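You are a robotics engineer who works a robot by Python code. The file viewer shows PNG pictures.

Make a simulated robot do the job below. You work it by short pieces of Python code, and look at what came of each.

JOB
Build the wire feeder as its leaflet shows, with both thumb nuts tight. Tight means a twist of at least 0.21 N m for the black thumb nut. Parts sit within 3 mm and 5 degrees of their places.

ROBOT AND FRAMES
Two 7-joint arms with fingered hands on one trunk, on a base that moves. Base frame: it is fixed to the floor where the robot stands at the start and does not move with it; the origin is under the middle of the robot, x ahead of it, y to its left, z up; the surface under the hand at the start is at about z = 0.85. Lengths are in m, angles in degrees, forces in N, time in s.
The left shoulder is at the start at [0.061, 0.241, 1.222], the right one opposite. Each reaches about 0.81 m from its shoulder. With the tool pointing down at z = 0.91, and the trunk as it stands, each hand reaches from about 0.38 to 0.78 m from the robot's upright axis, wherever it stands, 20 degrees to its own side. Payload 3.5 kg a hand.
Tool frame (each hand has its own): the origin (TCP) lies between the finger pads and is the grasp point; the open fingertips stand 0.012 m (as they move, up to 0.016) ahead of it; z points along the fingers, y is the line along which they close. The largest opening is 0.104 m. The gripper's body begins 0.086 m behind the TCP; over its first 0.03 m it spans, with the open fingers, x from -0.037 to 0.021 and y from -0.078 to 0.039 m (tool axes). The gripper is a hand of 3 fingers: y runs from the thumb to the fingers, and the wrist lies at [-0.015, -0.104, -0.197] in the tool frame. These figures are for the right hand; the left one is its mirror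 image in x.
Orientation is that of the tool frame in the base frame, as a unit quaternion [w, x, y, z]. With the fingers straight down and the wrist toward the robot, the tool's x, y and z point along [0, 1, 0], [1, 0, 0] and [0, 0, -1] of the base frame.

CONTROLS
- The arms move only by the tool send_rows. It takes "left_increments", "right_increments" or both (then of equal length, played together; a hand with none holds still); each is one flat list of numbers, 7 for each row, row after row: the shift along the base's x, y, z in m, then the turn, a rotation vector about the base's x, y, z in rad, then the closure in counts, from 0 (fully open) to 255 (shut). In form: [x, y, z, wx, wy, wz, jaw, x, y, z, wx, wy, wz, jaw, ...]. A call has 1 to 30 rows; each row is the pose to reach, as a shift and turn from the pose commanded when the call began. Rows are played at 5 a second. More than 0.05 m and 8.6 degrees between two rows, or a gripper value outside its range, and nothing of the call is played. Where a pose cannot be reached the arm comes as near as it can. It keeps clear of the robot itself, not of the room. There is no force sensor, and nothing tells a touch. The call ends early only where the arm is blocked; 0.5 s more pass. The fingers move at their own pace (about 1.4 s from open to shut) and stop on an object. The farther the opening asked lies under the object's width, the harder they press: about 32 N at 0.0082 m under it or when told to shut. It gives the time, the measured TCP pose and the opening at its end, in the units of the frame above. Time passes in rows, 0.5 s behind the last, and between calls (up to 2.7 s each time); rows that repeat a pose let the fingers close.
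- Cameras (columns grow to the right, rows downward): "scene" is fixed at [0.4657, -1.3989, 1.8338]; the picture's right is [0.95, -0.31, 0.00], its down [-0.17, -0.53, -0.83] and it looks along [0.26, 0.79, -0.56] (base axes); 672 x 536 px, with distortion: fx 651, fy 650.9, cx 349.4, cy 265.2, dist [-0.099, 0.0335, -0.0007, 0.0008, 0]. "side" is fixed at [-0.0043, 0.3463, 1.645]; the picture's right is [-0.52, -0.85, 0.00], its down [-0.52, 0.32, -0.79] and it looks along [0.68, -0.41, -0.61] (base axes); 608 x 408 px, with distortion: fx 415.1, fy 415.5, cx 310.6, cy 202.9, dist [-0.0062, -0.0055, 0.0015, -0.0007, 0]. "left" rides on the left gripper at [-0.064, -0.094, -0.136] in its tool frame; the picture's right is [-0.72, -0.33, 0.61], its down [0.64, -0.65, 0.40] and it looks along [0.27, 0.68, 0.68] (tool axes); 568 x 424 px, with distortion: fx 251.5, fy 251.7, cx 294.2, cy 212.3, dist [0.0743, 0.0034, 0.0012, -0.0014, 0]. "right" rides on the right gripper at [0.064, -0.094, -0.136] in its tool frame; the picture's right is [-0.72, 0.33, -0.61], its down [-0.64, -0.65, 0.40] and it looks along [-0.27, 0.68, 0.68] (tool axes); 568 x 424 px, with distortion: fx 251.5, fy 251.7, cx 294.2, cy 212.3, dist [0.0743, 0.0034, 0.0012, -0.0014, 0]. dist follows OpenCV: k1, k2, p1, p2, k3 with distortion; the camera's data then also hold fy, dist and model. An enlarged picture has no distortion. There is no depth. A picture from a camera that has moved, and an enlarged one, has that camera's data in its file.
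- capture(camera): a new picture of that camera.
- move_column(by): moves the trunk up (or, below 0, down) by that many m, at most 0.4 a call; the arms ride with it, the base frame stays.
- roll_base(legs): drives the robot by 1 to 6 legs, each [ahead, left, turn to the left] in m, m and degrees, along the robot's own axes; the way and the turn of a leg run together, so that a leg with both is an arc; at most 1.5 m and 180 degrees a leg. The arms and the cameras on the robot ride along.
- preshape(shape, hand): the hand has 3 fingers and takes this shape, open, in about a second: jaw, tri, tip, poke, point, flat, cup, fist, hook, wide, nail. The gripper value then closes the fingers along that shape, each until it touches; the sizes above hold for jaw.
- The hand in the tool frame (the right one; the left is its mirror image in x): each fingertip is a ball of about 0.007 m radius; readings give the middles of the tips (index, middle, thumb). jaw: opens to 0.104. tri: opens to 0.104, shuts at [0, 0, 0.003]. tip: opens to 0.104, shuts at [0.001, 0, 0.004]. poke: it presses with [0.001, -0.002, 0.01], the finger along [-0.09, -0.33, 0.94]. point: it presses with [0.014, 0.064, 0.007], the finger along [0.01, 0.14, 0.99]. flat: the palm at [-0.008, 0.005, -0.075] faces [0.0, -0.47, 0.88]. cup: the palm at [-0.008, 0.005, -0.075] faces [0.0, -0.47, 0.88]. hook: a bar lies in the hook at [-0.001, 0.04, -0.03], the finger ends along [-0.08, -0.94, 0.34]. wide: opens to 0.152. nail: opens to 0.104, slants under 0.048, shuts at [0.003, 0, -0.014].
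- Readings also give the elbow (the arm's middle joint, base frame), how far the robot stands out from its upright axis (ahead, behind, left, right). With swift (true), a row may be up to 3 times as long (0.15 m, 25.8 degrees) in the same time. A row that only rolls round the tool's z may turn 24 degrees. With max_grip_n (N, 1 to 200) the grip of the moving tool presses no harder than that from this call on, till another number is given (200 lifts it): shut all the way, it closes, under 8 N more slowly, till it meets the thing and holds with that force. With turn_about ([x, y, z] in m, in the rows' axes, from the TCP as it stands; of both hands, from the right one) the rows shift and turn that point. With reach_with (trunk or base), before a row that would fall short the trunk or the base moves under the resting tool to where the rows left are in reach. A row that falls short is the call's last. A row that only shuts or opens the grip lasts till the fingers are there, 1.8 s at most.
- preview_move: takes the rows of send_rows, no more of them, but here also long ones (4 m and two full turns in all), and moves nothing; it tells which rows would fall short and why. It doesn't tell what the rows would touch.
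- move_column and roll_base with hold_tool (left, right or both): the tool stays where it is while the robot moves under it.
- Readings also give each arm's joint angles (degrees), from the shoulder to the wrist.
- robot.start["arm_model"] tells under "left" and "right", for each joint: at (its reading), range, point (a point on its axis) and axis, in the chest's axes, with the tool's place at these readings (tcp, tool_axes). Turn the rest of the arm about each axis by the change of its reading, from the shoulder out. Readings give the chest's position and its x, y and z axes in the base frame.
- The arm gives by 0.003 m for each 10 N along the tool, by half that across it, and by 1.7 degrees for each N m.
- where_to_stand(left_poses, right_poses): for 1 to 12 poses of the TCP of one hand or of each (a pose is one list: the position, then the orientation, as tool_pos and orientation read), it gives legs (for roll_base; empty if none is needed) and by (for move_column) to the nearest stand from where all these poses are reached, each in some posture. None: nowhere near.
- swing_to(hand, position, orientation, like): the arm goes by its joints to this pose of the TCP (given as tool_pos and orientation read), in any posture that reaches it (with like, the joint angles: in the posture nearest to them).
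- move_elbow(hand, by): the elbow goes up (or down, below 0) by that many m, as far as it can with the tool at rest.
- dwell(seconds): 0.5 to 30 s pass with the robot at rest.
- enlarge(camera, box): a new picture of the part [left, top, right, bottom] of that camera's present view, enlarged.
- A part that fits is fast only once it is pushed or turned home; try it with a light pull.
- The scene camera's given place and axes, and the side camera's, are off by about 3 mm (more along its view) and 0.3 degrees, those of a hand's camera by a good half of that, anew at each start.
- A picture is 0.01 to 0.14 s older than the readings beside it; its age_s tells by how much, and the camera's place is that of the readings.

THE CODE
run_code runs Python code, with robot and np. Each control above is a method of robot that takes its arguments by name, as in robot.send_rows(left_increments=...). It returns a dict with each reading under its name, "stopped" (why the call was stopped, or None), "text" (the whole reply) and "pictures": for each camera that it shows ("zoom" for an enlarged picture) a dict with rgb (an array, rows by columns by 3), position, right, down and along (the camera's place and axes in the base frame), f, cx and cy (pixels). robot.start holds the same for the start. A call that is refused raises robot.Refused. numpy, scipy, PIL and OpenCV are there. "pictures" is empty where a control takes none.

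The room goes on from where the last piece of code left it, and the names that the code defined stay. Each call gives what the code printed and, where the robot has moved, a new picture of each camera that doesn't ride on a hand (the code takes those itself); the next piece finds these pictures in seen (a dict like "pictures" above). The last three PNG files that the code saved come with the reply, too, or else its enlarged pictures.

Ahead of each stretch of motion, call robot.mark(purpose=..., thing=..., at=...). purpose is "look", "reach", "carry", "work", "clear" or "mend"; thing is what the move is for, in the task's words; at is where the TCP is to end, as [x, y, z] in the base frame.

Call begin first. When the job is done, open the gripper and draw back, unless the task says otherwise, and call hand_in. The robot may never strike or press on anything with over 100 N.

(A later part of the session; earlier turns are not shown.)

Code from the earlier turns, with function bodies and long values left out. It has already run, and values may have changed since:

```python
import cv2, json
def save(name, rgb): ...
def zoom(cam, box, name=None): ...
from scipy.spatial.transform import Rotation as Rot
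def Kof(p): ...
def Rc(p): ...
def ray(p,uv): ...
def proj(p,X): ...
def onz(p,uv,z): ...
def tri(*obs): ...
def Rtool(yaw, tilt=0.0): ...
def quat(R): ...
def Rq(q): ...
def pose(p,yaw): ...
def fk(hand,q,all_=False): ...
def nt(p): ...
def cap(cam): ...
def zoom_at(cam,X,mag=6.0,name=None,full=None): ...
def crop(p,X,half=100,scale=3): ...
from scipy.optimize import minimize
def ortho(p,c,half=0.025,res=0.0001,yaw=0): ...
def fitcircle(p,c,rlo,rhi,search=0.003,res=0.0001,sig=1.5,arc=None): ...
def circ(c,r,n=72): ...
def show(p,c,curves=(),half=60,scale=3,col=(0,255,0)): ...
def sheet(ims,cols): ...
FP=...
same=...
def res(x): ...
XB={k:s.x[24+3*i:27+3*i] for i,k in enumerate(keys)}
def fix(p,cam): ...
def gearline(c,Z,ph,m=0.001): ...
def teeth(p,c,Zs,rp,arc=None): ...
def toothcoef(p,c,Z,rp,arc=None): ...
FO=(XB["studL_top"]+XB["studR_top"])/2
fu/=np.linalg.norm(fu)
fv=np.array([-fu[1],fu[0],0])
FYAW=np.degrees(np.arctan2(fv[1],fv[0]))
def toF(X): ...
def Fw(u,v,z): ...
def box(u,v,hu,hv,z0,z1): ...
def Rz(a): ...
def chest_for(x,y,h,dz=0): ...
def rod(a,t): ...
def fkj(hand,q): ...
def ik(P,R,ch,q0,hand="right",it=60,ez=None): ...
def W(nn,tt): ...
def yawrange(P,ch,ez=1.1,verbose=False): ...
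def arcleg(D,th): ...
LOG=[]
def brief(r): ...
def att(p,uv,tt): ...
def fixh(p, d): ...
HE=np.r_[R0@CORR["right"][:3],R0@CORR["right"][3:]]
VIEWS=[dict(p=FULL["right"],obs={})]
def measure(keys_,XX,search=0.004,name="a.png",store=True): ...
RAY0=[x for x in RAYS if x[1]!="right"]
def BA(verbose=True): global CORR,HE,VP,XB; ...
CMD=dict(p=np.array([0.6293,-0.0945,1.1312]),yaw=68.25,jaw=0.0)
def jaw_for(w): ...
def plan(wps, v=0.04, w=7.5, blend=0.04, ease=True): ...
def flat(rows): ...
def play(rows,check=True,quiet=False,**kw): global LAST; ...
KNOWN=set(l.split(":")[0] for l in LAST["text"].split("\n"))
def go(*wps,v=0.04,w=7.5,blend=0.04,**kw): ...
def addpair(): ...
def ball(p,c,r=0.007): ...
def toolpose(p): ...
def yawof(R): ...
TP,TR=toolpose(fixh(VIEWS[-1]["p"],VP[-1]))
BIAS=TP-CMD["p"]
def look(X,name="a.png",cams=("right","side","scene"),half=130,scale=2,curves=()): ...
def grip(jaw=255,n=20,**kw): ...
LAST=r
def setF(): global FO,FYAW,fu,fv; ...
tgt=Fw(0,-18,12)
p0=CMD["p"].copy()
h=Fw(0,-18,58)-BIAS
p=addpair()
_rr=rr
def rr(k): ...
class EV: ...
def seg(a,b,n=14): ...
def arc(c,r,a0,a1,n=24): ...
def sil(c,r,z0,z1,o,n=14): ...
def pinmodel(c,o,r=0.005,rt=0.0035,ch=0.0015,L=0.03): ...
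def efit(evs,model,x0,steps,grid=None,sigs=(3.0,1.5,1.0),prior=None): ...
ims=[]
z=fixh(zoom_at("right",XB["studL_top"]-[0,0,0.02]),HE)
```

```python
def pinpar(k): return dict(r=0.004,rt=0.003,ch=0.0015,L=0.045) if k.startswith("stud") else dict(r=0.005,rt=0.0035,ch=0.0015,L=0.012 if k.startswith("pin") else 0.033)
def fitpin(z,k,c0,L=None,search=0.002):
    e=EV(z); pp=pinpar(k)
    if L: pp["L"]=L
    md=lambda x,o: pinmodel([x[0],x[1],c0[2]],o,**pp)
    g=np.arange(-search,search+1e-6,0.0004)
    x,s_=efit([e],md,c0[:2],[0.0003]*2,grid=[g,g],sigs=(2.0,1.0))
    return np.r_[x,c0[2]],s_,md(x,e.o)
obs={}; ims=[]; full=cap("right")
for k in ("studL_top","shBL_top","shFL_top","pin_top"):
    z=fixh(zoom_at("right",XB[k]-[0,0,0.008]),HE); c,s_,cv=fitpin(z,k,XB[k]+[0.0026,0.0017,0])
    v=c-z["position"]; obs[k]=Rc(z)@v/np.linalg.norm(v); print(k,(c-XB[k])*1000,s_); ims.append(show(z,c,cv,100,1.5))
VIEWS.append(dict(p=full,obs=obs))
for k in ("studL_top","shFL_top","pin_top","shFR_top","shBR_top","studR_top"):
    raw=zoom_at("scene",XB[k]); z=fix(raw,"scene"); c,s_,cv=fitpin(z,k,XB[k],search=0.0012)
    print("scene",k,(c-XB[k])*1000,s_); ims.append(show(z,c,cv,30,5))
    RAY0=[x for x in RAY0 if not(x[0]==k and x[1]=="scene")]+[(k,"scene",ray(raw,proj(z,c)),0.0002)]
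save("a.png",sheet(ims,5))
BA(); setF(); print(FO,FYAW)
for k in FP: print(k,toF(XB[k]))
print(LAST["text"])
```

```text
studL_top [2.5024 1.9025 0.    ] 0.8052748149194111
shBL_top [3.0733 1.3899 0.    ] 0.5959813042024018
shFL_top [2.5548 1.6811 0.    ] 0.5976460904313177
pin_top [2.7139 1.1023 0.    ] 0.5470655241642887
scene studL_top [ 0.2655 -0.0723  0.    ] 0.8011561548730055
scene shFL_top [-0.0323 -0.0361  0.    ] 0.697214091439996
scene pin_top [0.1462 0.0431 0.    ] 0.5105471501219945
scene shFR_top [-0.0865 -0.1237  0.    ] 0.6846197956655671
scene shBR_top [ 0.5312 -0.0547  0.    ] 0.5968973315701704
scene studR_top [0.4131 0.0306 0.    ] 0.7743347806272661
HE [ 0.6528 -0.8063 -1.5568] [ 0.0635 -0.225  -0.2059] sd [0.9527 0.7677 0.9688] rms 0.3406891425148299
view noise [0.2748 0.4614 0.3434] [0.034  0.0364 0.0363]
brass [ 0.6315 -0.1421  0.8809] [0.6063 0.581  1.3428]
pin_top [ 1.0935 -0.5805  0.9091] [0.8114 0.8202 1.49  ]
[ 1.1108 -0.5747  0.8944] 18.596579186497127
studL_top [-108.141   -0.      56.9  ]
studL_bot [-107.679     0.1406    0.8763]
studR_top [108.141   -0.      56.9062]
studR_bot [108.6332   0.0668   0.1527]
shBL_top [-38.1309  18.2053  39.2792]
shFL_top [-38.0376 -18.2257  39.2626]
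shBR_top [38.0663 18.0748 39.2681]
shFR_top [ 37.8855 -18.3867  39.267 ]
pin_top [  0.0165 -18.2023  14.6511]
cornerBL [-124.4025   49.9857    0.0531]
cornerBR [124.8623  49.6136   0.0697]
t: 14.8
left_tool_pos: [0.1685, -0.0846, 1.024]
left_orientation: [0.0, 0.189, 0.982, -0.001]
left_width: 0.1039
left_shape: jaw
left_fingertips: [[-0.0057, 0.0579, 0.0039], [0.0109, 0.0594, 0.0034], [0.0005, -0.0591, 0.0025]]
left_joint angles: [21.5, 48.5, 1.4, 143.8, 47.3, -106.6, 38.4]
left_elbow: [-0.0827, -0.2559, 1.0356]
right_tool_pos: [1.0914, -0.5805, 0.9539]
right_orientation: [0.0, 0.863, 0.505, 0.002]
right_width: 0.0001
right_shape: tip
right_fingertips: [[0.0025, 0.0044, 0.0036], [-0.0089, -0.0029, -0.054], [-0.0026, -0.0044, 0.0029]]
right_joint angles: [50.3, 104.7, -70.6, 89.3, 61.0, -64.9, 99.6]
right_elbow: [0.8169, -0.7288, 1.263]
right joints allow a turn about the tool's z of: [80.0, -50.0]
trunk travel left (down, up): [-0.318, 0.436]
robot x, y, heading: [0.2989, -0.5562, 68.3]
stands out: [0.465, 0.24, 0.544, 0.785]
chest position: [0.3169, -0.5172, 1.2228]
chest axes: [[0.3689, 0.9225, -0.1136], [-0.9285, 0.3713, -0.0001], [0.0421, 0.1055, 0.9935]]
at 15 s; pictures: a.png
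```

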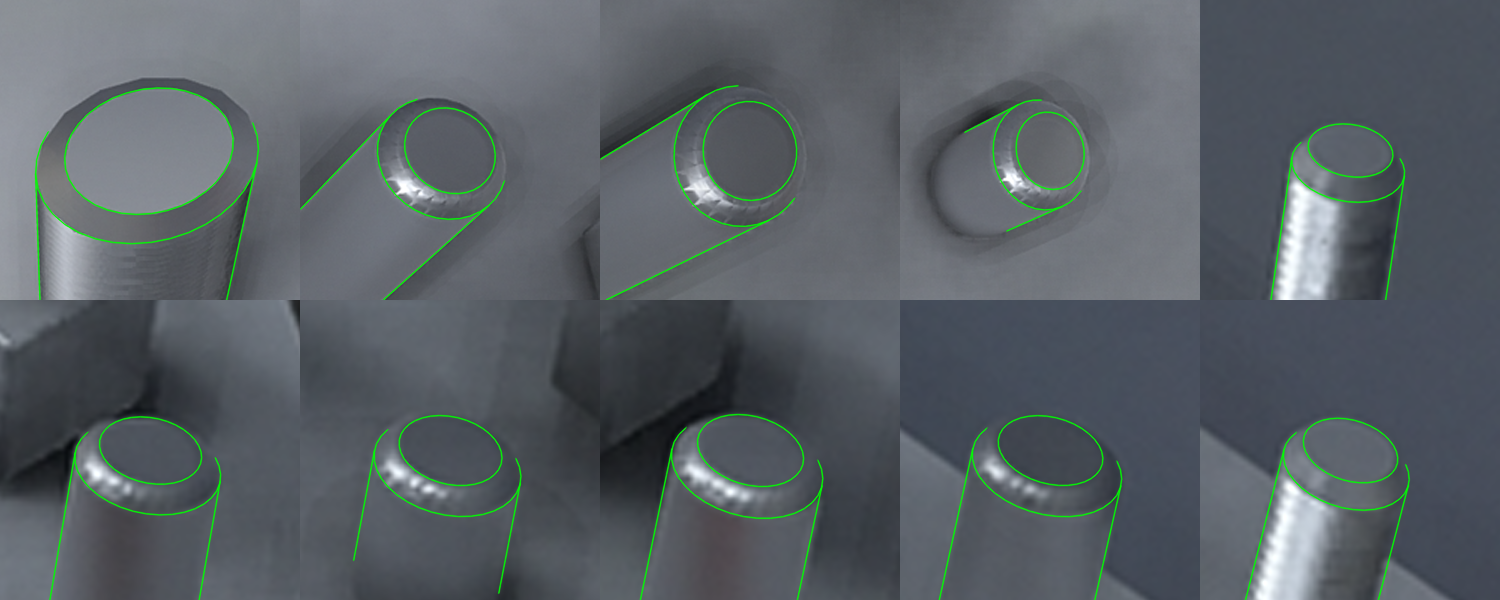

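```python
def boxcurves(c,yaw,hu,hv,z0,z1,o,bottom=True,n=12):
    R=Rz(yaw); ev=R@[1,0,0]; eu=R@[0,-1,0]; c=np.array(c,float)
    cs=[c+a*hu*eu+b*hv*ev for a,b in((-1,-1),(1,-1),(1,1),(-1,1))]; nr=[-ev,eu,ev,-eu]
    vis=[(o-(cs[i]+cs[(i+1)%4])/2)@nr[i]>0 for i in range(4)]; up=np.array([0,0,1.])
    out=[seg(cs[i]+z1*up,cs[(i+1)%4]+z1*up,n) for i in range(4)]
    for i in range(4):
        if vis[i] and bottom: out.append(seg(cs[i]+z0*up,cs[(i+1)%4]+z0*up,n))
        if vis[i] or vis[i-1]: out.append(seg(cs[i]+z0*up,cs[i]+z1*up,n//2+1))
    return out
def handview(X,mag=6,vp=None): return fixh(zoom_at("right",X,mag),HE+(VP[-1] if vp is None else vp))
ims=[]
for u0 in (-77,0,77):
    zs=[fix(zoom_at("scene",Fw(u0,13.5,15)),"scene")]+([handview(Fw(u0,13.5,15))] if u0<50 else [fix(zoom_at("side",Fw(u0,13.5,15)),"side")])
    evs=[EV(z) for z in zs]
    md=lambda x,o: boxcurves(Fw(x[0],x[1],0),FYAW,x[2]/1e3,x[3]/1e3,0,x[4]/1e3,o)+boxcurves(Fw(x[5],x[6],0),FYAW,x[7]/1e3,x[7]/1e3,x[4]/1e3,x[8]/1e3,o)
    x,s_=efit(evs,md,[u0,13.5,9,8,14,u0,13.5,4,25],[0.7]*9,sigs=(3,1.5)); print(x.round(2),s_)
    ims+=[show(zs[0],Fw(u0,13.5,13),md(x,evs[0].o),60,3.5),show(zs[1],Fw(u0,13.5,13),md(x,evs[1].o),140 if u0<50 else 40,1.5 if u0<50 else 5.25)]
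save("a.png",sheet(ims[0::2]+ims[1::2],3))
z=fix(zoom_at("side",[0.654,-0.165,0.881]),"side"); c,r_,s_=fitcircle(z,[0.654,-0.165,XB["brass"][2]],0.0057,0.0064,0.004); print(c,r_,s_); BR=c
```

```text
[-76.97  13.8    8.94   8.29  13.75 -76.95  13.55   3.6   26.06] 1.26866955125218
[ 0.73 13.33  9.68  8.46 14.62 -0.22 13.    3.7  25.49] 1.0426615839538689
[76.97 13.86  9.43  8.2  13.7  77.11 13.31  3.93 25.2 ] 1.0109638196936939
[ 0.6556 -0.1653  0.8809] 0.006 0.6840213310500499
at 15 s; pictures: a.png
```

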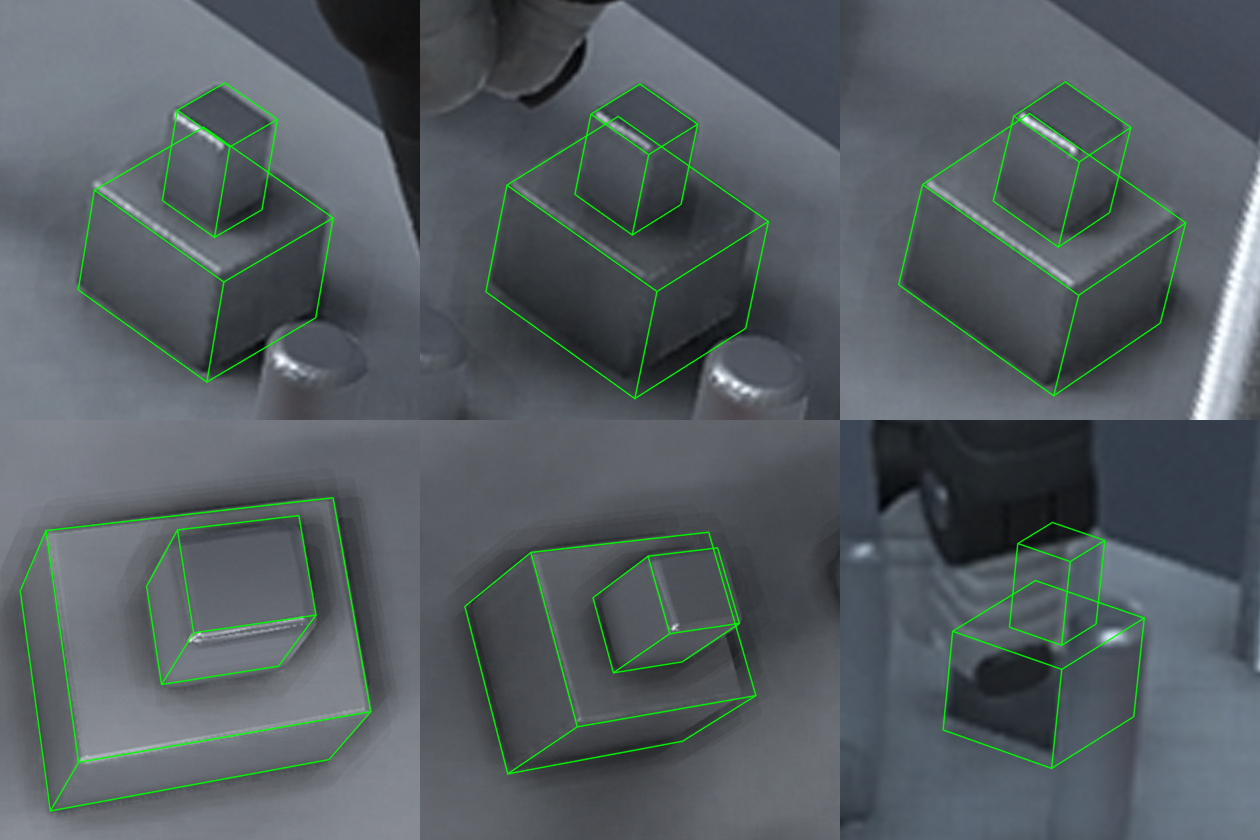

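```python
XB["brass_old"]=XB.pop("brass")
RAY0=[(("brass_old",)+x[1:]) if x[0]=="brass" else x for x in RAY0]
for V in VIEWS:
    if "brass" in V["obs"]: V["obs"]["brass_old"]=V["obs"].pop("brass")
same[0][0]="brass_old"
_BA=BA
def BA(verbose=False):
    _BA(False); setF(); print("HE",HE[:3]*1000,np.degrees(HE[3:]),"vp",VP[-1,:3]*1000,"FO",FO,round(FYAW,3),"gear top",XB["gearA"][2])
def tool_xy(yaw,x=0,y=0): return Rtool(yaw)@np.array([x,y,0])
robot.mark(purpose="mend",thing="brass gear",at=[float(BR[0]),float(BR[1]),0.878])
p0=CMD["p"].copy(); h=BR-tool_xy(8,-0.0025)-BIAS
go(dict(p=[p0[0],p0[1],1.01],jaw=150),dict(p=[h[0]+0.02,h[1]-0.02,1.01],yaw=8,jaw=0),dict(p=[h[0],h[1],0.975]),blend=0.05)
r=robot.preshape(shape="jaw",hand="right"); LAST=r; CMD["jaw"]=0
go(dict(p=[h[0],h[1],0.925],jaw=jaw_for(0.055),v=0.015))
p=addpair(); save("b.png",p["rgb"])
o=look(BR+[0,0,0.015],cams=("right","side"),scale=2.6)
```

```text
t 19.2 stop None tcp [0.6556, -0.163, 0.9738] yaw 7.87 z-ax [ 0.0017 -0.0041] w 0.0986 elbow [0.7568, -0.3678, 1.2489] q [104.0, 26.5, -108.7, 104.4, 68.0, -101.4, 137.8] base [0.2989, -0.5562, 68.3] chest [0.3156, -0.5186, 1.2229]
   cmd [ 0.6542 -0.162   0.975 ] 8.0 rows 19 read-cmd [ 1.3585 -0.9994 -1.2   ] tips [[0.0002, 0.0575, 0.0018], [-0.0085, -0.0045, -0.0474], [-0.0003, -0.0602, 0.0015]]
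t 21.6 stop None tcp [0.656, -0.1618, 0.9257] yaw 7.87 z-ax [ 0.0032 -0.0054] w 0.0589 elbow [0.7496, -0.3623, 1.2229] q [98.5, 25.1, -111.9, 101.6, 63.1, -97.4, 139.9] base [0.2989, -0.5562, 68.3] chest [0.3162, -0.5191, 1.2261]
   cmd [ 0.6542 -0.162   0.925 ] 8.0 rows 5 read-cmd [1.7585 0.2006 0.7   ] tips [[0.0049, 0.0347, 0.004], [-0.011, 0.0349, 0.0046], [0.0005, -0.038, 0.0034]]
at 22 s; pictures: scene, side, b.png, a.png
```

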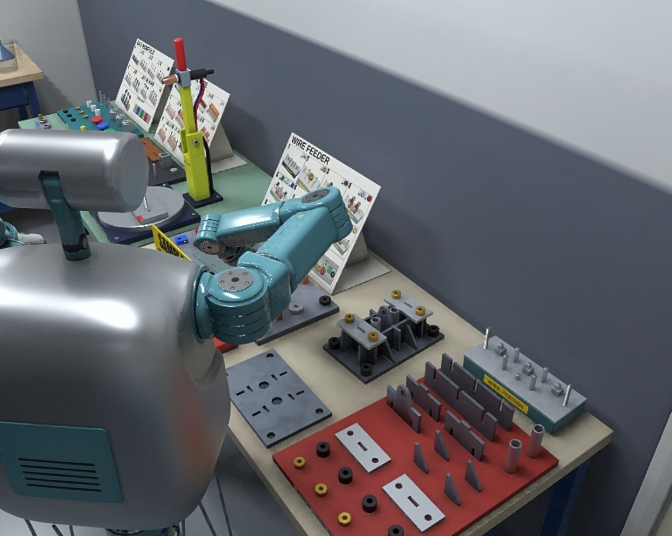

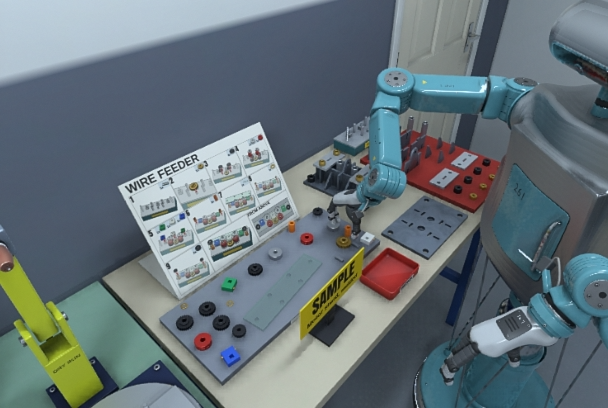

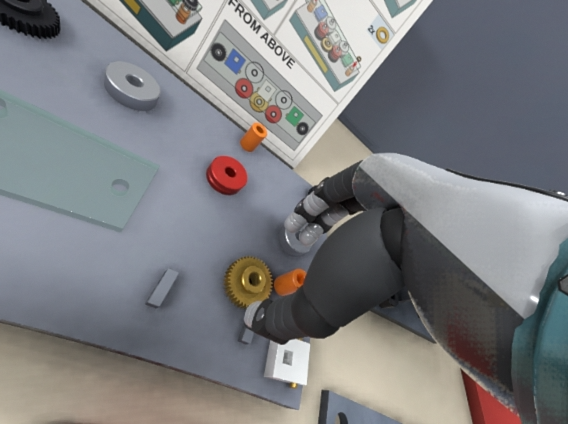

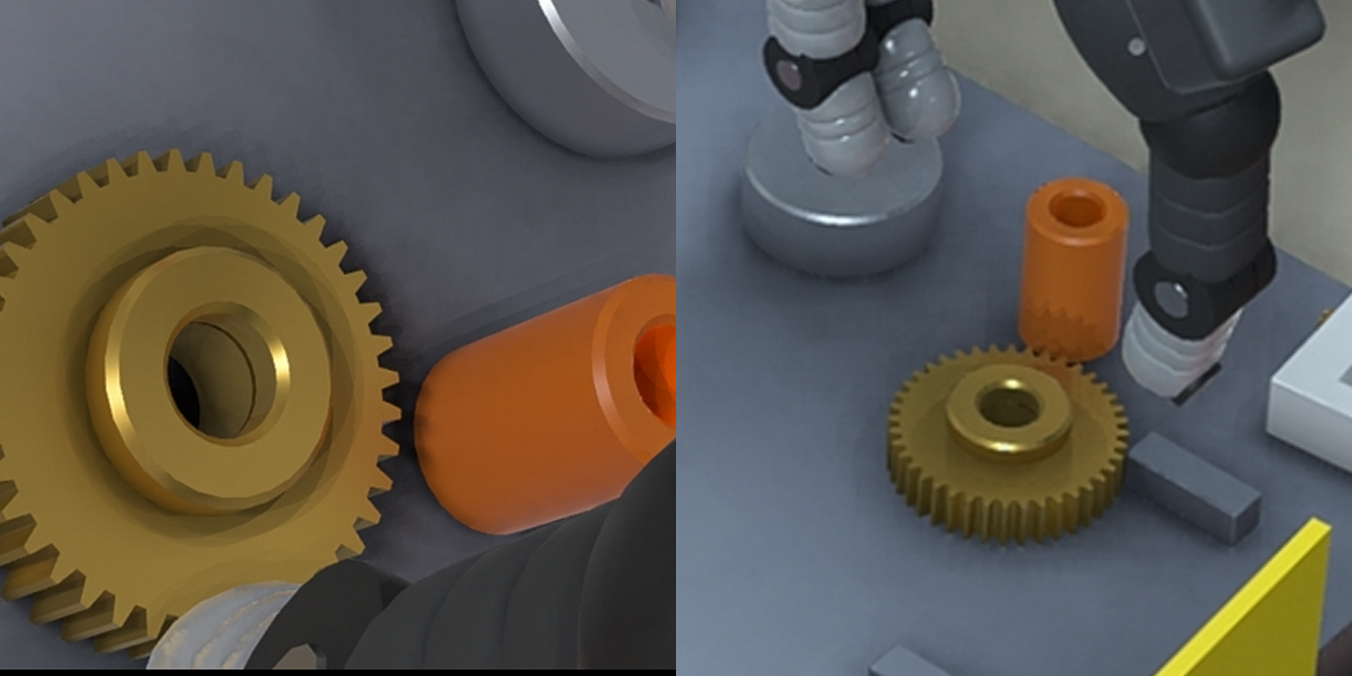

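```python
def locate(keys_=(),extra=None,name=None):
    # hand picture against the landmarks -> corrected hand camera and the bias of the command
    global BIAS,TP,TR
    measure(list(keys_),XB,name=name); BA()
    TP,TR=toolpose(fixh(VIEWS[-1]["p"],VP[-1])); BIAS=TP-CMD["p"]; print("tool",TP,"bias",BIAS*1000,"yaw",round(yawof(TR),2),"z",TR[:2,2])
locate(["red1","grey2","sp2"])
c,r_,s_=fitcircle(handview(BR),[BR[0],BR[1],XB["gearA"][2]],0.0057,0.0064,0.003); print(c,r_,s_,(c-BR)*1000); BR=c
MAT=XB["gearA"][2]-0.015
g=BR-tool_xy(8,-0.0028); g[2]=MAT+0.0078+0.004
go(dict(p=g-BIAS+[0,0,0.02],v=0.015),dict(p=g-BIAS,v=0.012),blend=0.01)
def grip(jaw=255,n=20,rows=4,**kw):
    return play(np.array([np.r_[CMD["p"],CMD["yaw"],jaw]]*rows),check=False,max_grip_n=n,**kw)
grip(255,14,4)
o=look(BR,cams=("right","side"),scale=2.6)
```

```text
red1 [-0.6    1.125] 6.0 0.8
grey2 [-0.65   0.775] 6.08 0.83
sp2 [-1.125  1.05 ] 5.12 0.77
HE [ 0.8711 -0.8408 -1.3365] [ 0.0598 -0.2197 -0.1869] vp [ 0.6202  0.2829 -0.0888] FO [ 1.111  -0.5748  0.8943] 18.579 gear top 0.8807234694993104
tool [ 0.6548 -0.1627  0.9255] bias [ 0.5978 -0.7235  0.5033] yaw 7.84 z [ 0.0019 -0.0036]
[ 0.6559 -0.1651  0.8807] 0.006050000000000001 0.7381594423827876 [ 0.275   0.25   -0.2118]
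t 23.0 stop None tcp [0.6563, -0.1622, 0.8778] yaw 7.70 z-ax [ 0.0015 -0.0013] w 0.0544 elbow [0.7448, -0.3585, 1.1925] q [92.8, 23.4, -113.8, 97.4, 58.4, -94.0, 141.0] base [0.2989, -0.5562, 68.3] chest [0.3163, -0.5191, 1.2262]
   cmd [ 0.6549 -0.1616  0.877 ] 8.0 rows 5 read-cmd [ 1.3875 -0.6213  0.7798] tips [[0.0061, 0.0345, 0.0037], [-0.011, 0.0334, 0.0039], [-0.0003, -0.0349, 0.0024]]
t 24.3 stop None tcp [0.6557, -0.1603, 0.879] yaw 7.87 z-ax [-0.0026 -0.003 ] w 0.0328 elbow [0.7448, -0.3585, 1.1925] q [92.8, 23.5, -113.6, 97.5, 58.5, -93.9, 141.0] base [0.2989, -0.5562, 68.3] chest [0.3159, -0.5192, 1.2262]
   cmd [ 0.6549 -0.1616  0.877 ] 8.0 rows 4 read-cmd [0.7875 1.2787 1.9798] tips [[0.0058, 0.0232, 0.0043], [-0.011, 0.0232, 0.0045], [0.0001, -0.0264, 0.0034]]
at 24 s; pictures: scene, side, a.png
```

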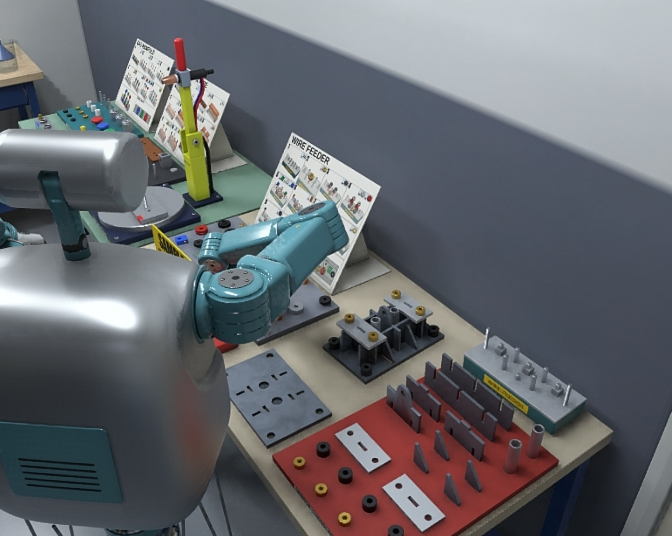

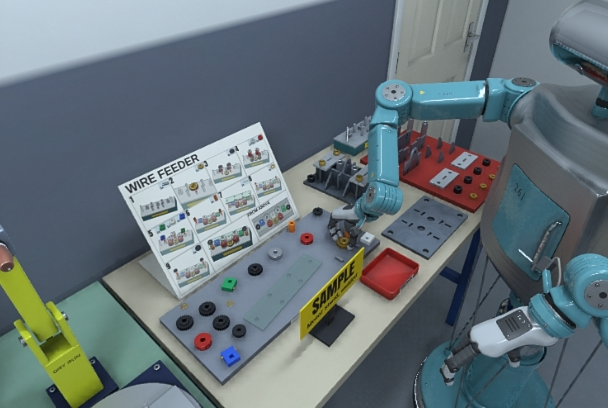

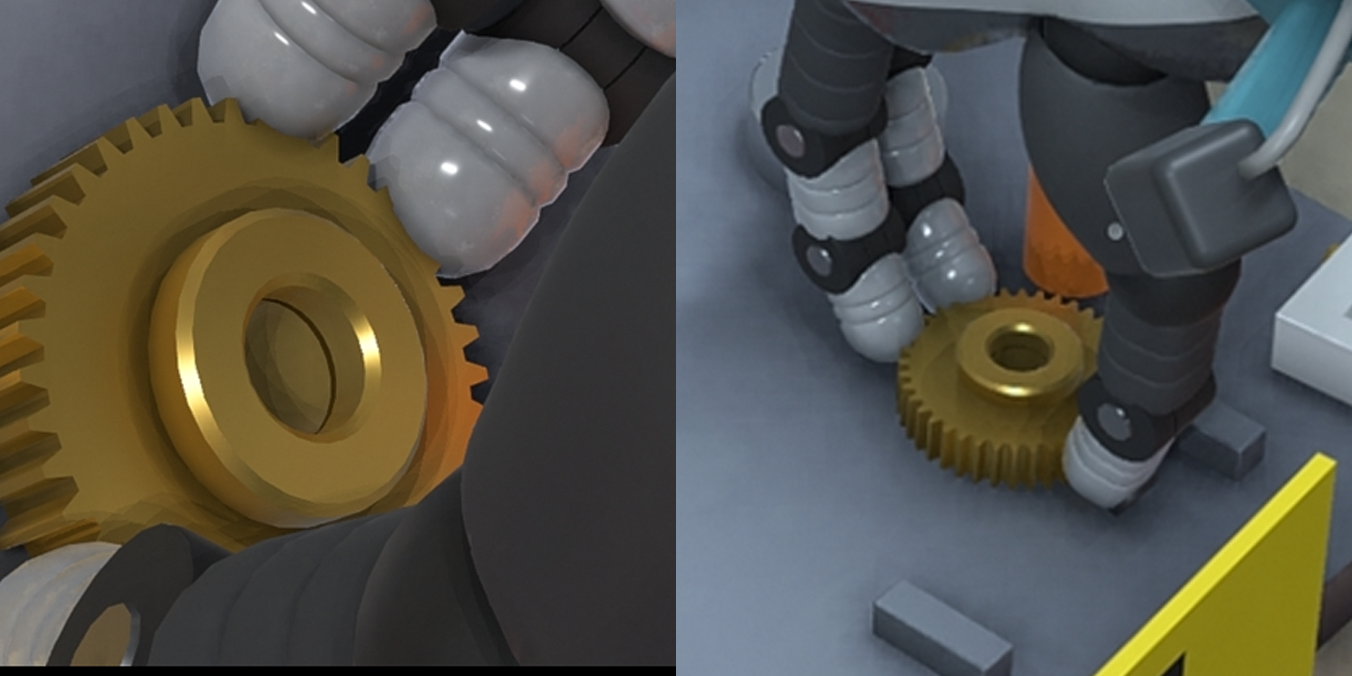

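```python
robot.mark(purpose="carry",thing="brass gear",at=[float(x) for x in Fw(0,-18.15,12)])
p0=CMD["p"].copy()
go(dict(p=p0+[0,0,0.035],v=0.012))
o=look(BR+[0,0,0.035],cams=("right","side"),scale=2.6)
```

```text
t 25.9 stop None tcp [0.6561, -0.1623, 0.9122] yaw 7.95 z-ax [ 0.0002 -0.0028] w 0.0193 elbow [0.746, -0.3619, 1.214] q [97.3, 24.6, -112.6, 100.7, 62.0, -96.4, 140.4] base [0.2989, -0.5562, 68.3] chest [0.3175, -0.5183, 1.2239]
   cmd [ 0.6549 -0.1616  0.912 ] 8.0 rows 5 read-cmd [ 1.1875 -0.7213  0.1798] tips [[0.0046, 0.0074, 0.0011], [-0.011, 0.0128, 0.0023], [0.001, -0.0065, -0.0016]]
at 26 s; pictures: scene, side, a.png
```

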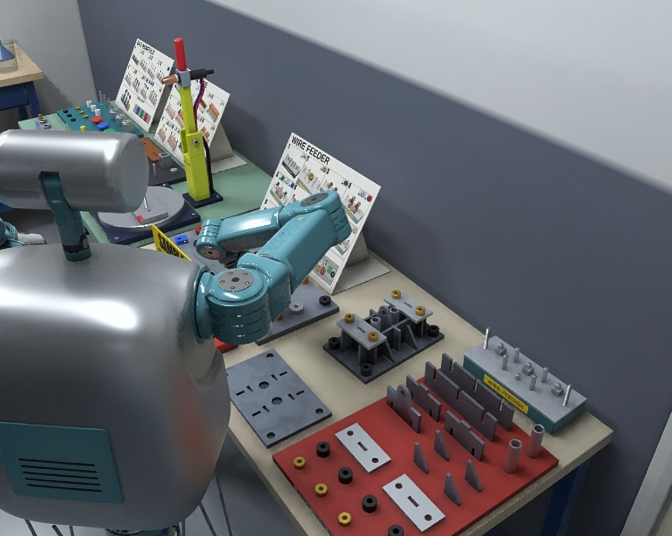

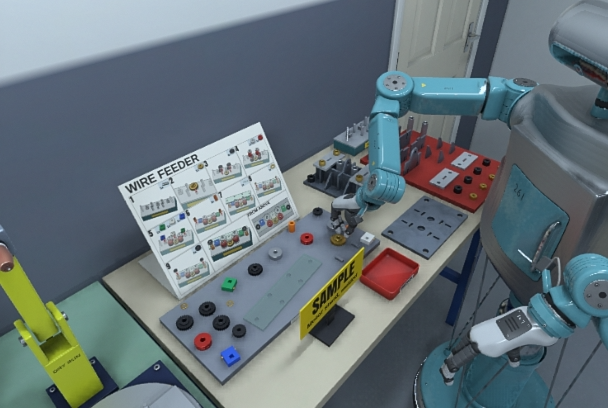

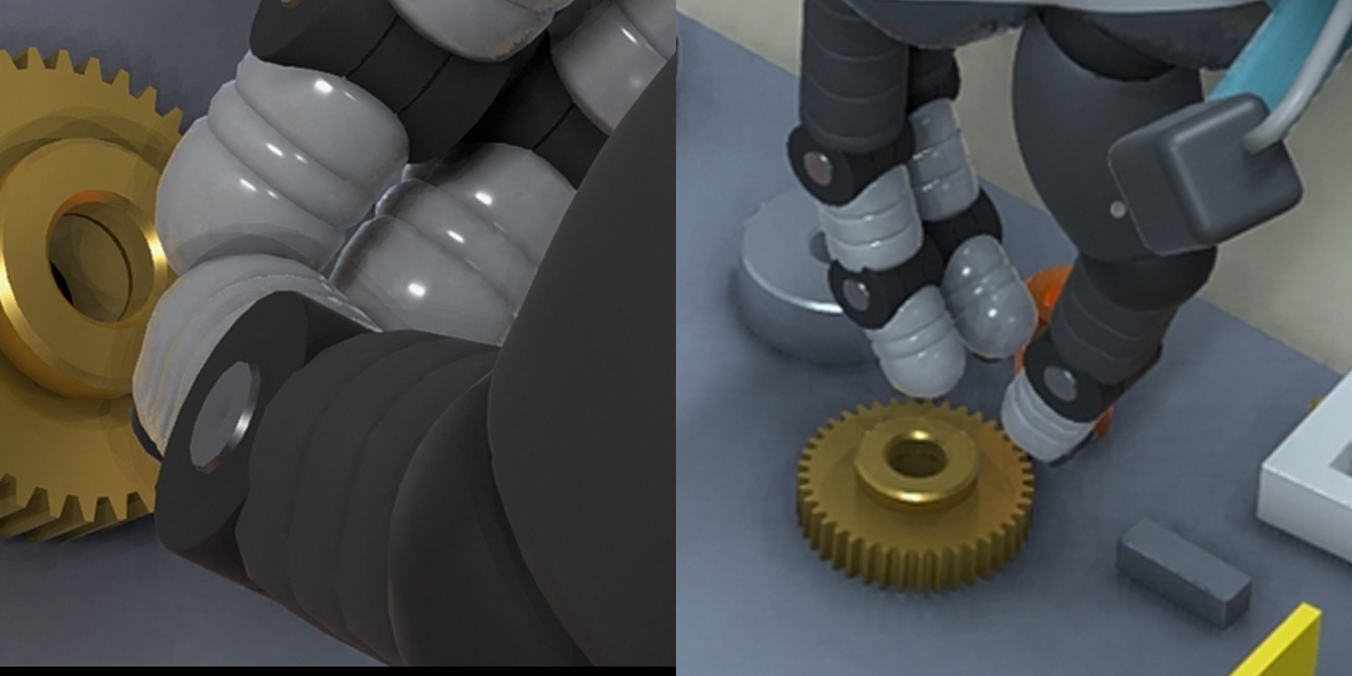

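```python
robot.mark(purpose="mend",thing="brass gear",at=[float(x) for x in CMD["p"]])
play(np.array([np.r_[CMD["p"],CMD["yaw"],jaw_for(0.052)]]),check=False)
p=addpair(); save("b.png",p["rgb"])
o=look(BR+[0,0.012,0.0],cams=("right","side"),scale=2.6)
```

```text
t 27.6 stop None tcp [0.6561, -0.1624, 0.912] yaw 7.95 z-ax [ 0.0017 -0.0041] w 0.0514 elbow [0.746, -0.3619, 1.214] q [97.2, 24.6, -112.6, 100.7, 62.0, -96.4, 140.4] base [0.2989, -0.5562, 68.3] chest [0.3175, -0.5183, 1.2239]
   cmd [ 0.6549 -0.1616  0.912 ] 8.0 rows 1 read-cmd [ 1.1875 -0.8213 -0.0202] tips [[0.0055, 0.0334, 0.0034], [-0.0115, 0.0329, 0.0043], [0.0003, -0.0343, 0.003]]
at 28 s; pictures: scene, side, b.png, a.png
```

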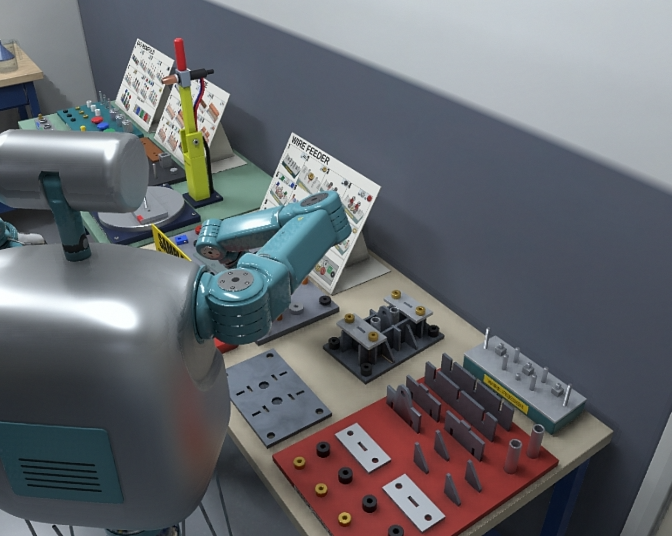

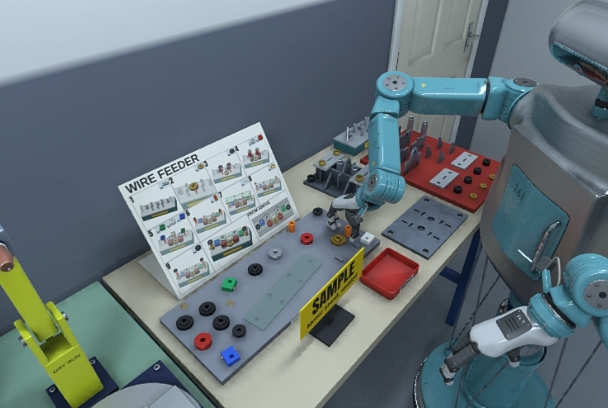

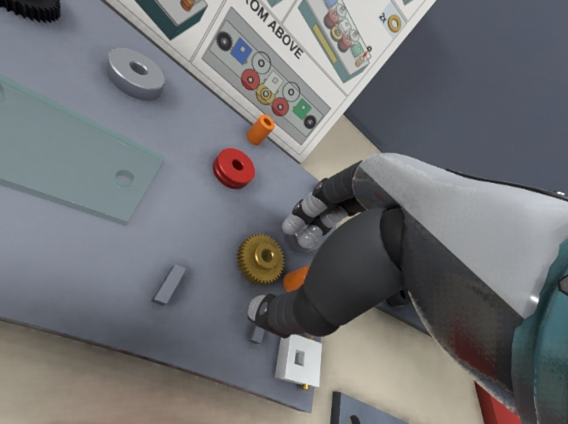

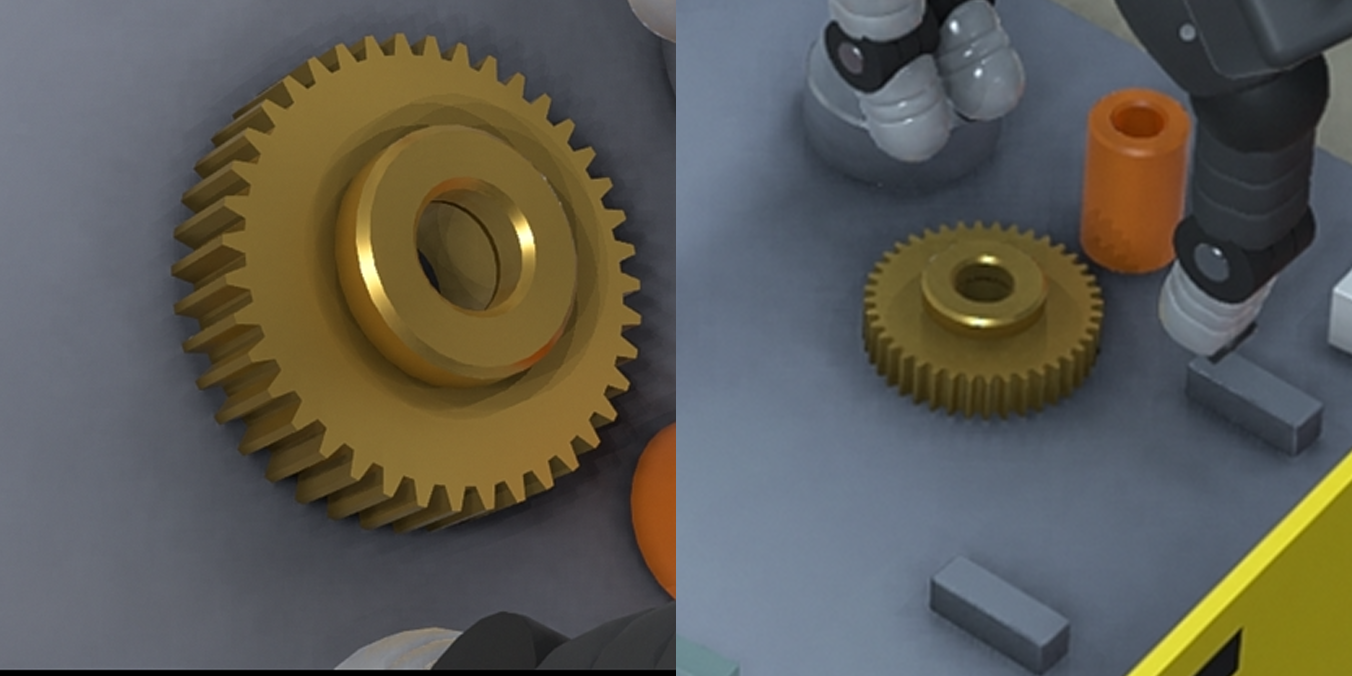

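```python
locate(["red1","grey2","sp2"])
def rotpts(X,c,R): return (np.asarray(X)-c)@R.T+c
def gearcurves(c,Z,ph,o,dt=0.005,db=0.015,tilt=(0,0),bottom=True,hub=True,keep=None):
    c=np.array(c,float); R=Rot.from_rotvec([tilt[0],tilt[1],0]).as_matrix(); rp=Z*0.0005; pa=2*np.pi/Z
    d=(o-c); a0=np.arctan2(d[1],d[0]); out=[]
    if hub: out+=[circ(c,0.006,40),circ(c,0.010,60)]
    for i in range(Z):
        a=ph+pa*i
        if keep is not None and not keep(a): continue
        P_=np.array([[r*np.cos(a+f*pa),r*np.sin(a+f*pa),0] for r,f in((rp-0.00125,-0.36),(rp,-0.23),(rp+0.001,-0.1),(rp+0.001,0.1),(rp,0.23),(rp-0.00125,0.36),(rp-0.00125,0.64))])
        out.append(c+P_-[0,0,dt])
        if bottom and np.cos(a-a0)>0.6: out.append(c+P_[1:5]-[0,0,db])
    return [rotpts(x,c,R) for x in out] if any(tilt) else out
G=np.array([0.670,-0.156,XB["gearA"][2]])
zh=handview(G); zs=fix(zoom_at("side",G),"side")
c,r_,s_=fitcircle(zh,G,0.0057,0.0064,0.005); G=c
evs=[EV(zh),EV(zs)]
x,s_=efit(evs[:1],lambda x,o:gearcurves(G,40,x[0],o,x[1]),[0,0.005],[0.01,0.0002],grid=[np.arange(0,0.157,0.01),[0]],sigs=(2,1)); print(x,s_)
md=lambda x,o: gearcurves(x[:3],40,x[3],o,x[4],x[5])
x,s_=efit(evs,md,list(G)+[x[0],x[1],0.015],[0.0002]*3+[0.005,0.0002,0.0005],sigs=(2,1)); print(x,x[4:]*1000,s_)
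BR=x[:3].copy()
ims=[show(zh,BR-[0,0,0.006],md(x,evs[0].o),180,2)]
tips=[TP+TR@np.array(a) for a in LAST["right_fingertips"]]
for i in (0,1):
    zh2=handview(tips[i]); ims.append(show(zh2,tips[i],[ball(zh2,tips[i]),ball(zh2,tips[i],0.008)],90,4))
save("a.png",sheet(ims[:2],2)); 
save("b.png",show(zs,TP,[ball(zs,a,0.008) for a in tips],110,4))
```

```text
red1 [ 0.3  -0.45] 6.02 0.79
grey2 [ 0.25  -0.575] 6.08 0.86
sp2 [ 0.2  -0.45] 5.15 0.78
HE [ 0.8656 -0.7919 -1.4332] [ 0.061  -0.2241 -0.1872] vp [-0.209  -0.082  -0.2693] FO [ 1.111  -0.5748  0.8943] 18.581 gear top 0.8807521310617653
tool [ 0.655  -0.1621  0.9117] bias [ 0.0704 -0.5477 -0.3451] yaw 7.87 z [ 0.0032 -0.0029]
[0.0725 0.0052] 0.9028983729391168
[ 0.6711 -0.1573  0.8807  0.0721  0.0052  0.0139] [ 5.1563 13.8873] 1.608572899512589
at 28 s; pictures: a.png, b.png
```

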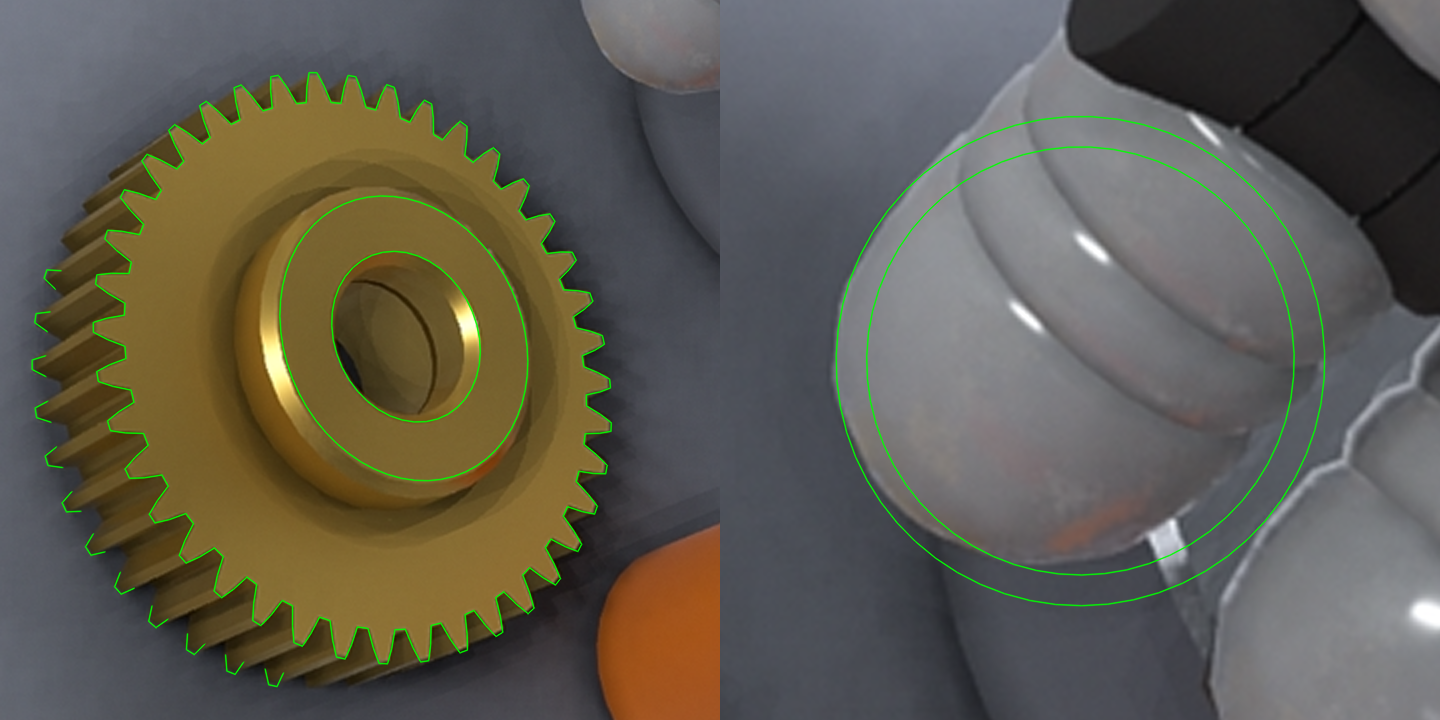

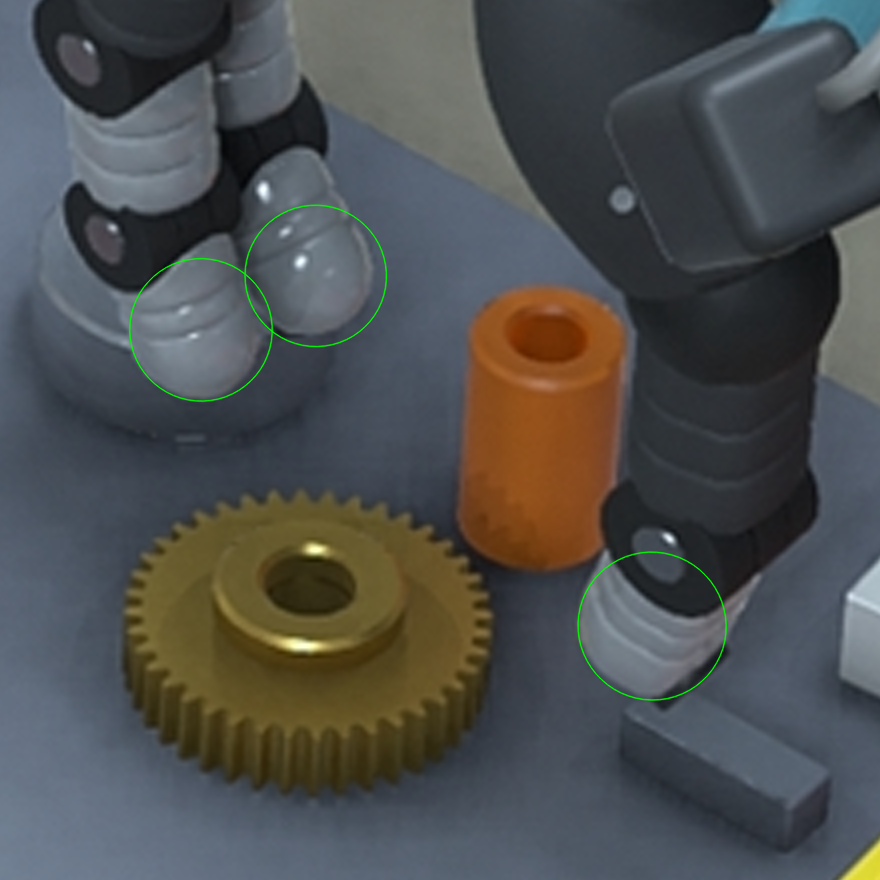

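```python
CMD["tilt"]=0.0; CMD["roll"]=0.0
def Rfull(yaw,tilt,roll): return Rtool(yaw,tilt)@Rot.from_euler("y",roll,degrees=True).as_matrix()
def state(c): return np.r_[c["p"],c["yaw"],c["jaw"],c["tilt"],c["roll"]]
def plan(wps,v=0.04,w=7.5,blend=0.04,ease=True):
    cur=dict(CMD); S=[state(cur)]; V=[]
    for wp in wps:
        cur.update({k:x for k,x in wp.items() if k!="v"}); S.append(state(cur)); V.append(wp.get("v",v))
    S=np.array(S,float); D=[];DV=[]
    L=[np.linalg.norm(S[i+1,:3]-S[i,:3]) for i in range(len(V))]
    a=S[0]
    for i in range(len(V)):
        last=i==len(V)-1
        b=0 if last or min(L[i],L[i+1])<1e-6 else min(blend,0.45*L[i],0.45*L[i+1])
        e=S[i+1] if b==0 else S[i+1]+(S[i]-S[i+1])*b/L[i]
        for s_ in np.linspace(0,1,60,endpoint=False): D.append(a+(e-a)*s_); DV.append(V[i])
        a=e
        if b>0:
            f=S[i+1]+(S[i+2]-S[i+1])*b/L[i+1]
            for s_ in np.linspace(0,1,30,endpoint=False): D.append((1-s_)**2*e+2*s_*(1-s_)*S[i+1]+s_**2*f); DV.append(V[i]+(V[i+1]-V[i])*s_)
            a=f
    D.append(S[-1]); D=np.array(D); d=np.diff(D,axis=0)
    dt=np.maximum.reduce([np.linalg.norm(d[:,:3],axis=1)/np.array(DV),np.linalg.norm(d[:,[3,5,6]],axis=1)/w,np.abs(d[:,4])/60,np.full(len(d),1e-9)])
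    T=np.r_[0,np.cumsum(dt)]; tot=T[-1]
    if ease and tot>2:
        N=int(np.ceil(tot+1.4)); wt=np.ones(N); wt[0]=0.45; wt[-1]=0.35; wt[-2]=0.8
    else: N=max(1,int(np.ceil(tot-1e-6))); wt=np.ones(N)
    ts=np.cumsum(wt)/wt.sum()*tot
    return np.array([np.interp(ts,T,D[:,j]) for j in range(7)]).T
def flat(rows):
    out=[]; R0_=Rfull(CMD["yaw"],CMD["tilt"],CMD["roll"])
    for x in rows:
        rv=Rot.from_matrix(Rfull(x[3],x[5],x[6])@R0_.T).as_rotvec()
        out+=[float(a) for a in list(x[:3]-CMD["p"])+list(rv)+[np.clip(x[4],0,255)]]
    return out
def play(rows,check=True,quiet=False,**kw):
    global LAST
    rows=np.array(rows)
    for i in range(0,len(rows),30):
        ch=rows[i:i+30]
        if check:
            pv=robot.preview_move(right_increments=flat(ch))
            if "every row is in reach" not in pv["text"]: print("PREVIEW:",pv["text"]); raise RuntimeError("short")
        r=robot.send_rows(right_increments=flat(ch),**kw); LAST=r; LOG.append({k:v for k,v in r.items() if k!="pictures"})
        e=ch[-1]; CMD.update(p=e[:3].copy(),yaw=float(e[3]),jaw=float(e[4]),tilt=float(e[5]),roll=float(e[6]))
        extra=[l for l in r["text"].split("\n") if l.split(":")[0] not in KNOWN]
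        if extra: print("EXTRA",extra)
        if not quiet:
            R=Rq(r["right_orientation"])
            print("t",r["t"],"rows",len(ch),"cmd",CMD["p"],round(CMD["yaw"],1),"read-cmd",((np.array(r["right_tool_pos"])-CMD["p"])*1000).round(1),round((yawof(R)-CMD["yaw"]+180)%360-180,2),"w",r["right_width"],"elbow",r["right_elbow"],"q",r["right_joint angles"],"\n    tips",r["right_fingertips"])
        if r["stopped"]: raise RuntimeError("stopped "+str(r["stopped"]))
    return r
def grip(jaw=255,n=20,rows=4,**kw):
    return play([state(dict(CMD,jaw=jaw))]*rows,check=False,max_grip_n=n,**kw)
def intool(Z,X0,ph0=None,tilt=False,name=None,keep=None):
    # the gear as the hand camera sees it: place in the tool frame (mm), tooth phase, lean
    full=cap("right"); T_,R_=toolpose(full); z=fixh(zoom_at("right",X0-[0,0,0.004],full=fixh(full,HE)),HE); e=EV(z)
    c,r_,s_=fitcircle(z,X0,0.0055,0.0066,0.005)
    x,s_=efit([e],lambda x,o:gearcurves(c,Z,x[0],o,0.0051,bottom=False,hub=False,keep=keep),[0],[0.01],grid=[np.arange(0,2*np.pi/Z,0.01)],sigs=(2.5,))
    v=(c-e.o)/np.linalg.norm(c-e.o); a=np.cross(v,[0,0,1.]); a/=np.linalg.norm(a); b=np.cross(v,a)
    md=lambda y,o: gearcurves(c+y[0]*a+y[1]*b+y[2]*v,Z,y[3],o,0.0051,0.014,tilt=(y[4],y[5]),keep=keep)
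    y,s_=efit([e],md,[0,0,0,x[0],0,0],[0.0002,0.0002,0.001,0.005,0.01,0.01],sigs=(3,1.5,1))
    X=c+y[0]*a+y[1]*b+y[2]*v; loc=R_.T@(X-T_)
    print("in tool mm",(loc*1000).round(2),"phase",round(np.degrees(y[3]),2),"lean",np.degrees(y[4:]).round(2),"score",round(s_,2),"world",X)
    if name: save(name,show(z,X-[0,0,0.004],md(y,e.o),210,1.6))
    return dict(X=X,loc=loc,ph=y[3],lean=y[4:],z=z,T=T_,R=R_)
g=BR-tool_xy(8,-0.0026,-0.0009); g[2]=0.8757
robot.mark(purpose="mend",thing="brass gear",at=[float(x) for x in g])
go(dict(p=[g[0]-BIAS[0],g[1]-BIAS[1],0.902],tilt=-1.1,v=0.012),dict(p=[g[0]-BIAS[0],g[1]-BIAS[1],g[2]],v=0.01),blend=0.008)
locate(["red1","grey2","sp2"])
I=intool(40,BR,name="b.png")
o=look(BR,cams=("right","side"),scale=2.6)
```

```text
t 29.0 rows 6 cmd [ 0.6715 -0.1541  0.8757] 8.0 read-cmd [0.6 1.5 2.6] -0.14 w 0.0515 elbow [0.7436, -0.3582, 1.195] q [93.3, 24.2, -114.3, 95.3, 57.7, -92.5, 138.8] 
    tips [[0.0055, 0.0334, 0.0034], [-0.0115, 0.0329, 0.0043], [0.0003, -0.0343, 0.003]]
red1 [-0.5    0.675] 6.02 0.82
grey2 [-0.4    0.025] 6.05 0.89
sp2 [-0.95   0.625] 5.12 0.77
HE [ 1.0284 -0.7843 -1.3807] [ 0.0592 -0.2292 -0.1754] vp [ 0.5194  0.3096 -0.4813] FO [ 1.1111 -0.575   0.8942] 18.571 gear top 0.8806311935981371
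tool [ 0.6718 -0.1529  0.8775] bias [0.2477 1.2077 1.8077] yaw 7.97 z [0.0157 0.0046]
in tool mm [-4.39 -0.61 -2.45] phase 4.19 lean [-0.02 -0.17] score 0.65 world [ 0.672  -0.1568  0.8794]
at 29 s; pictures: scene, side, b.png, a.png
```

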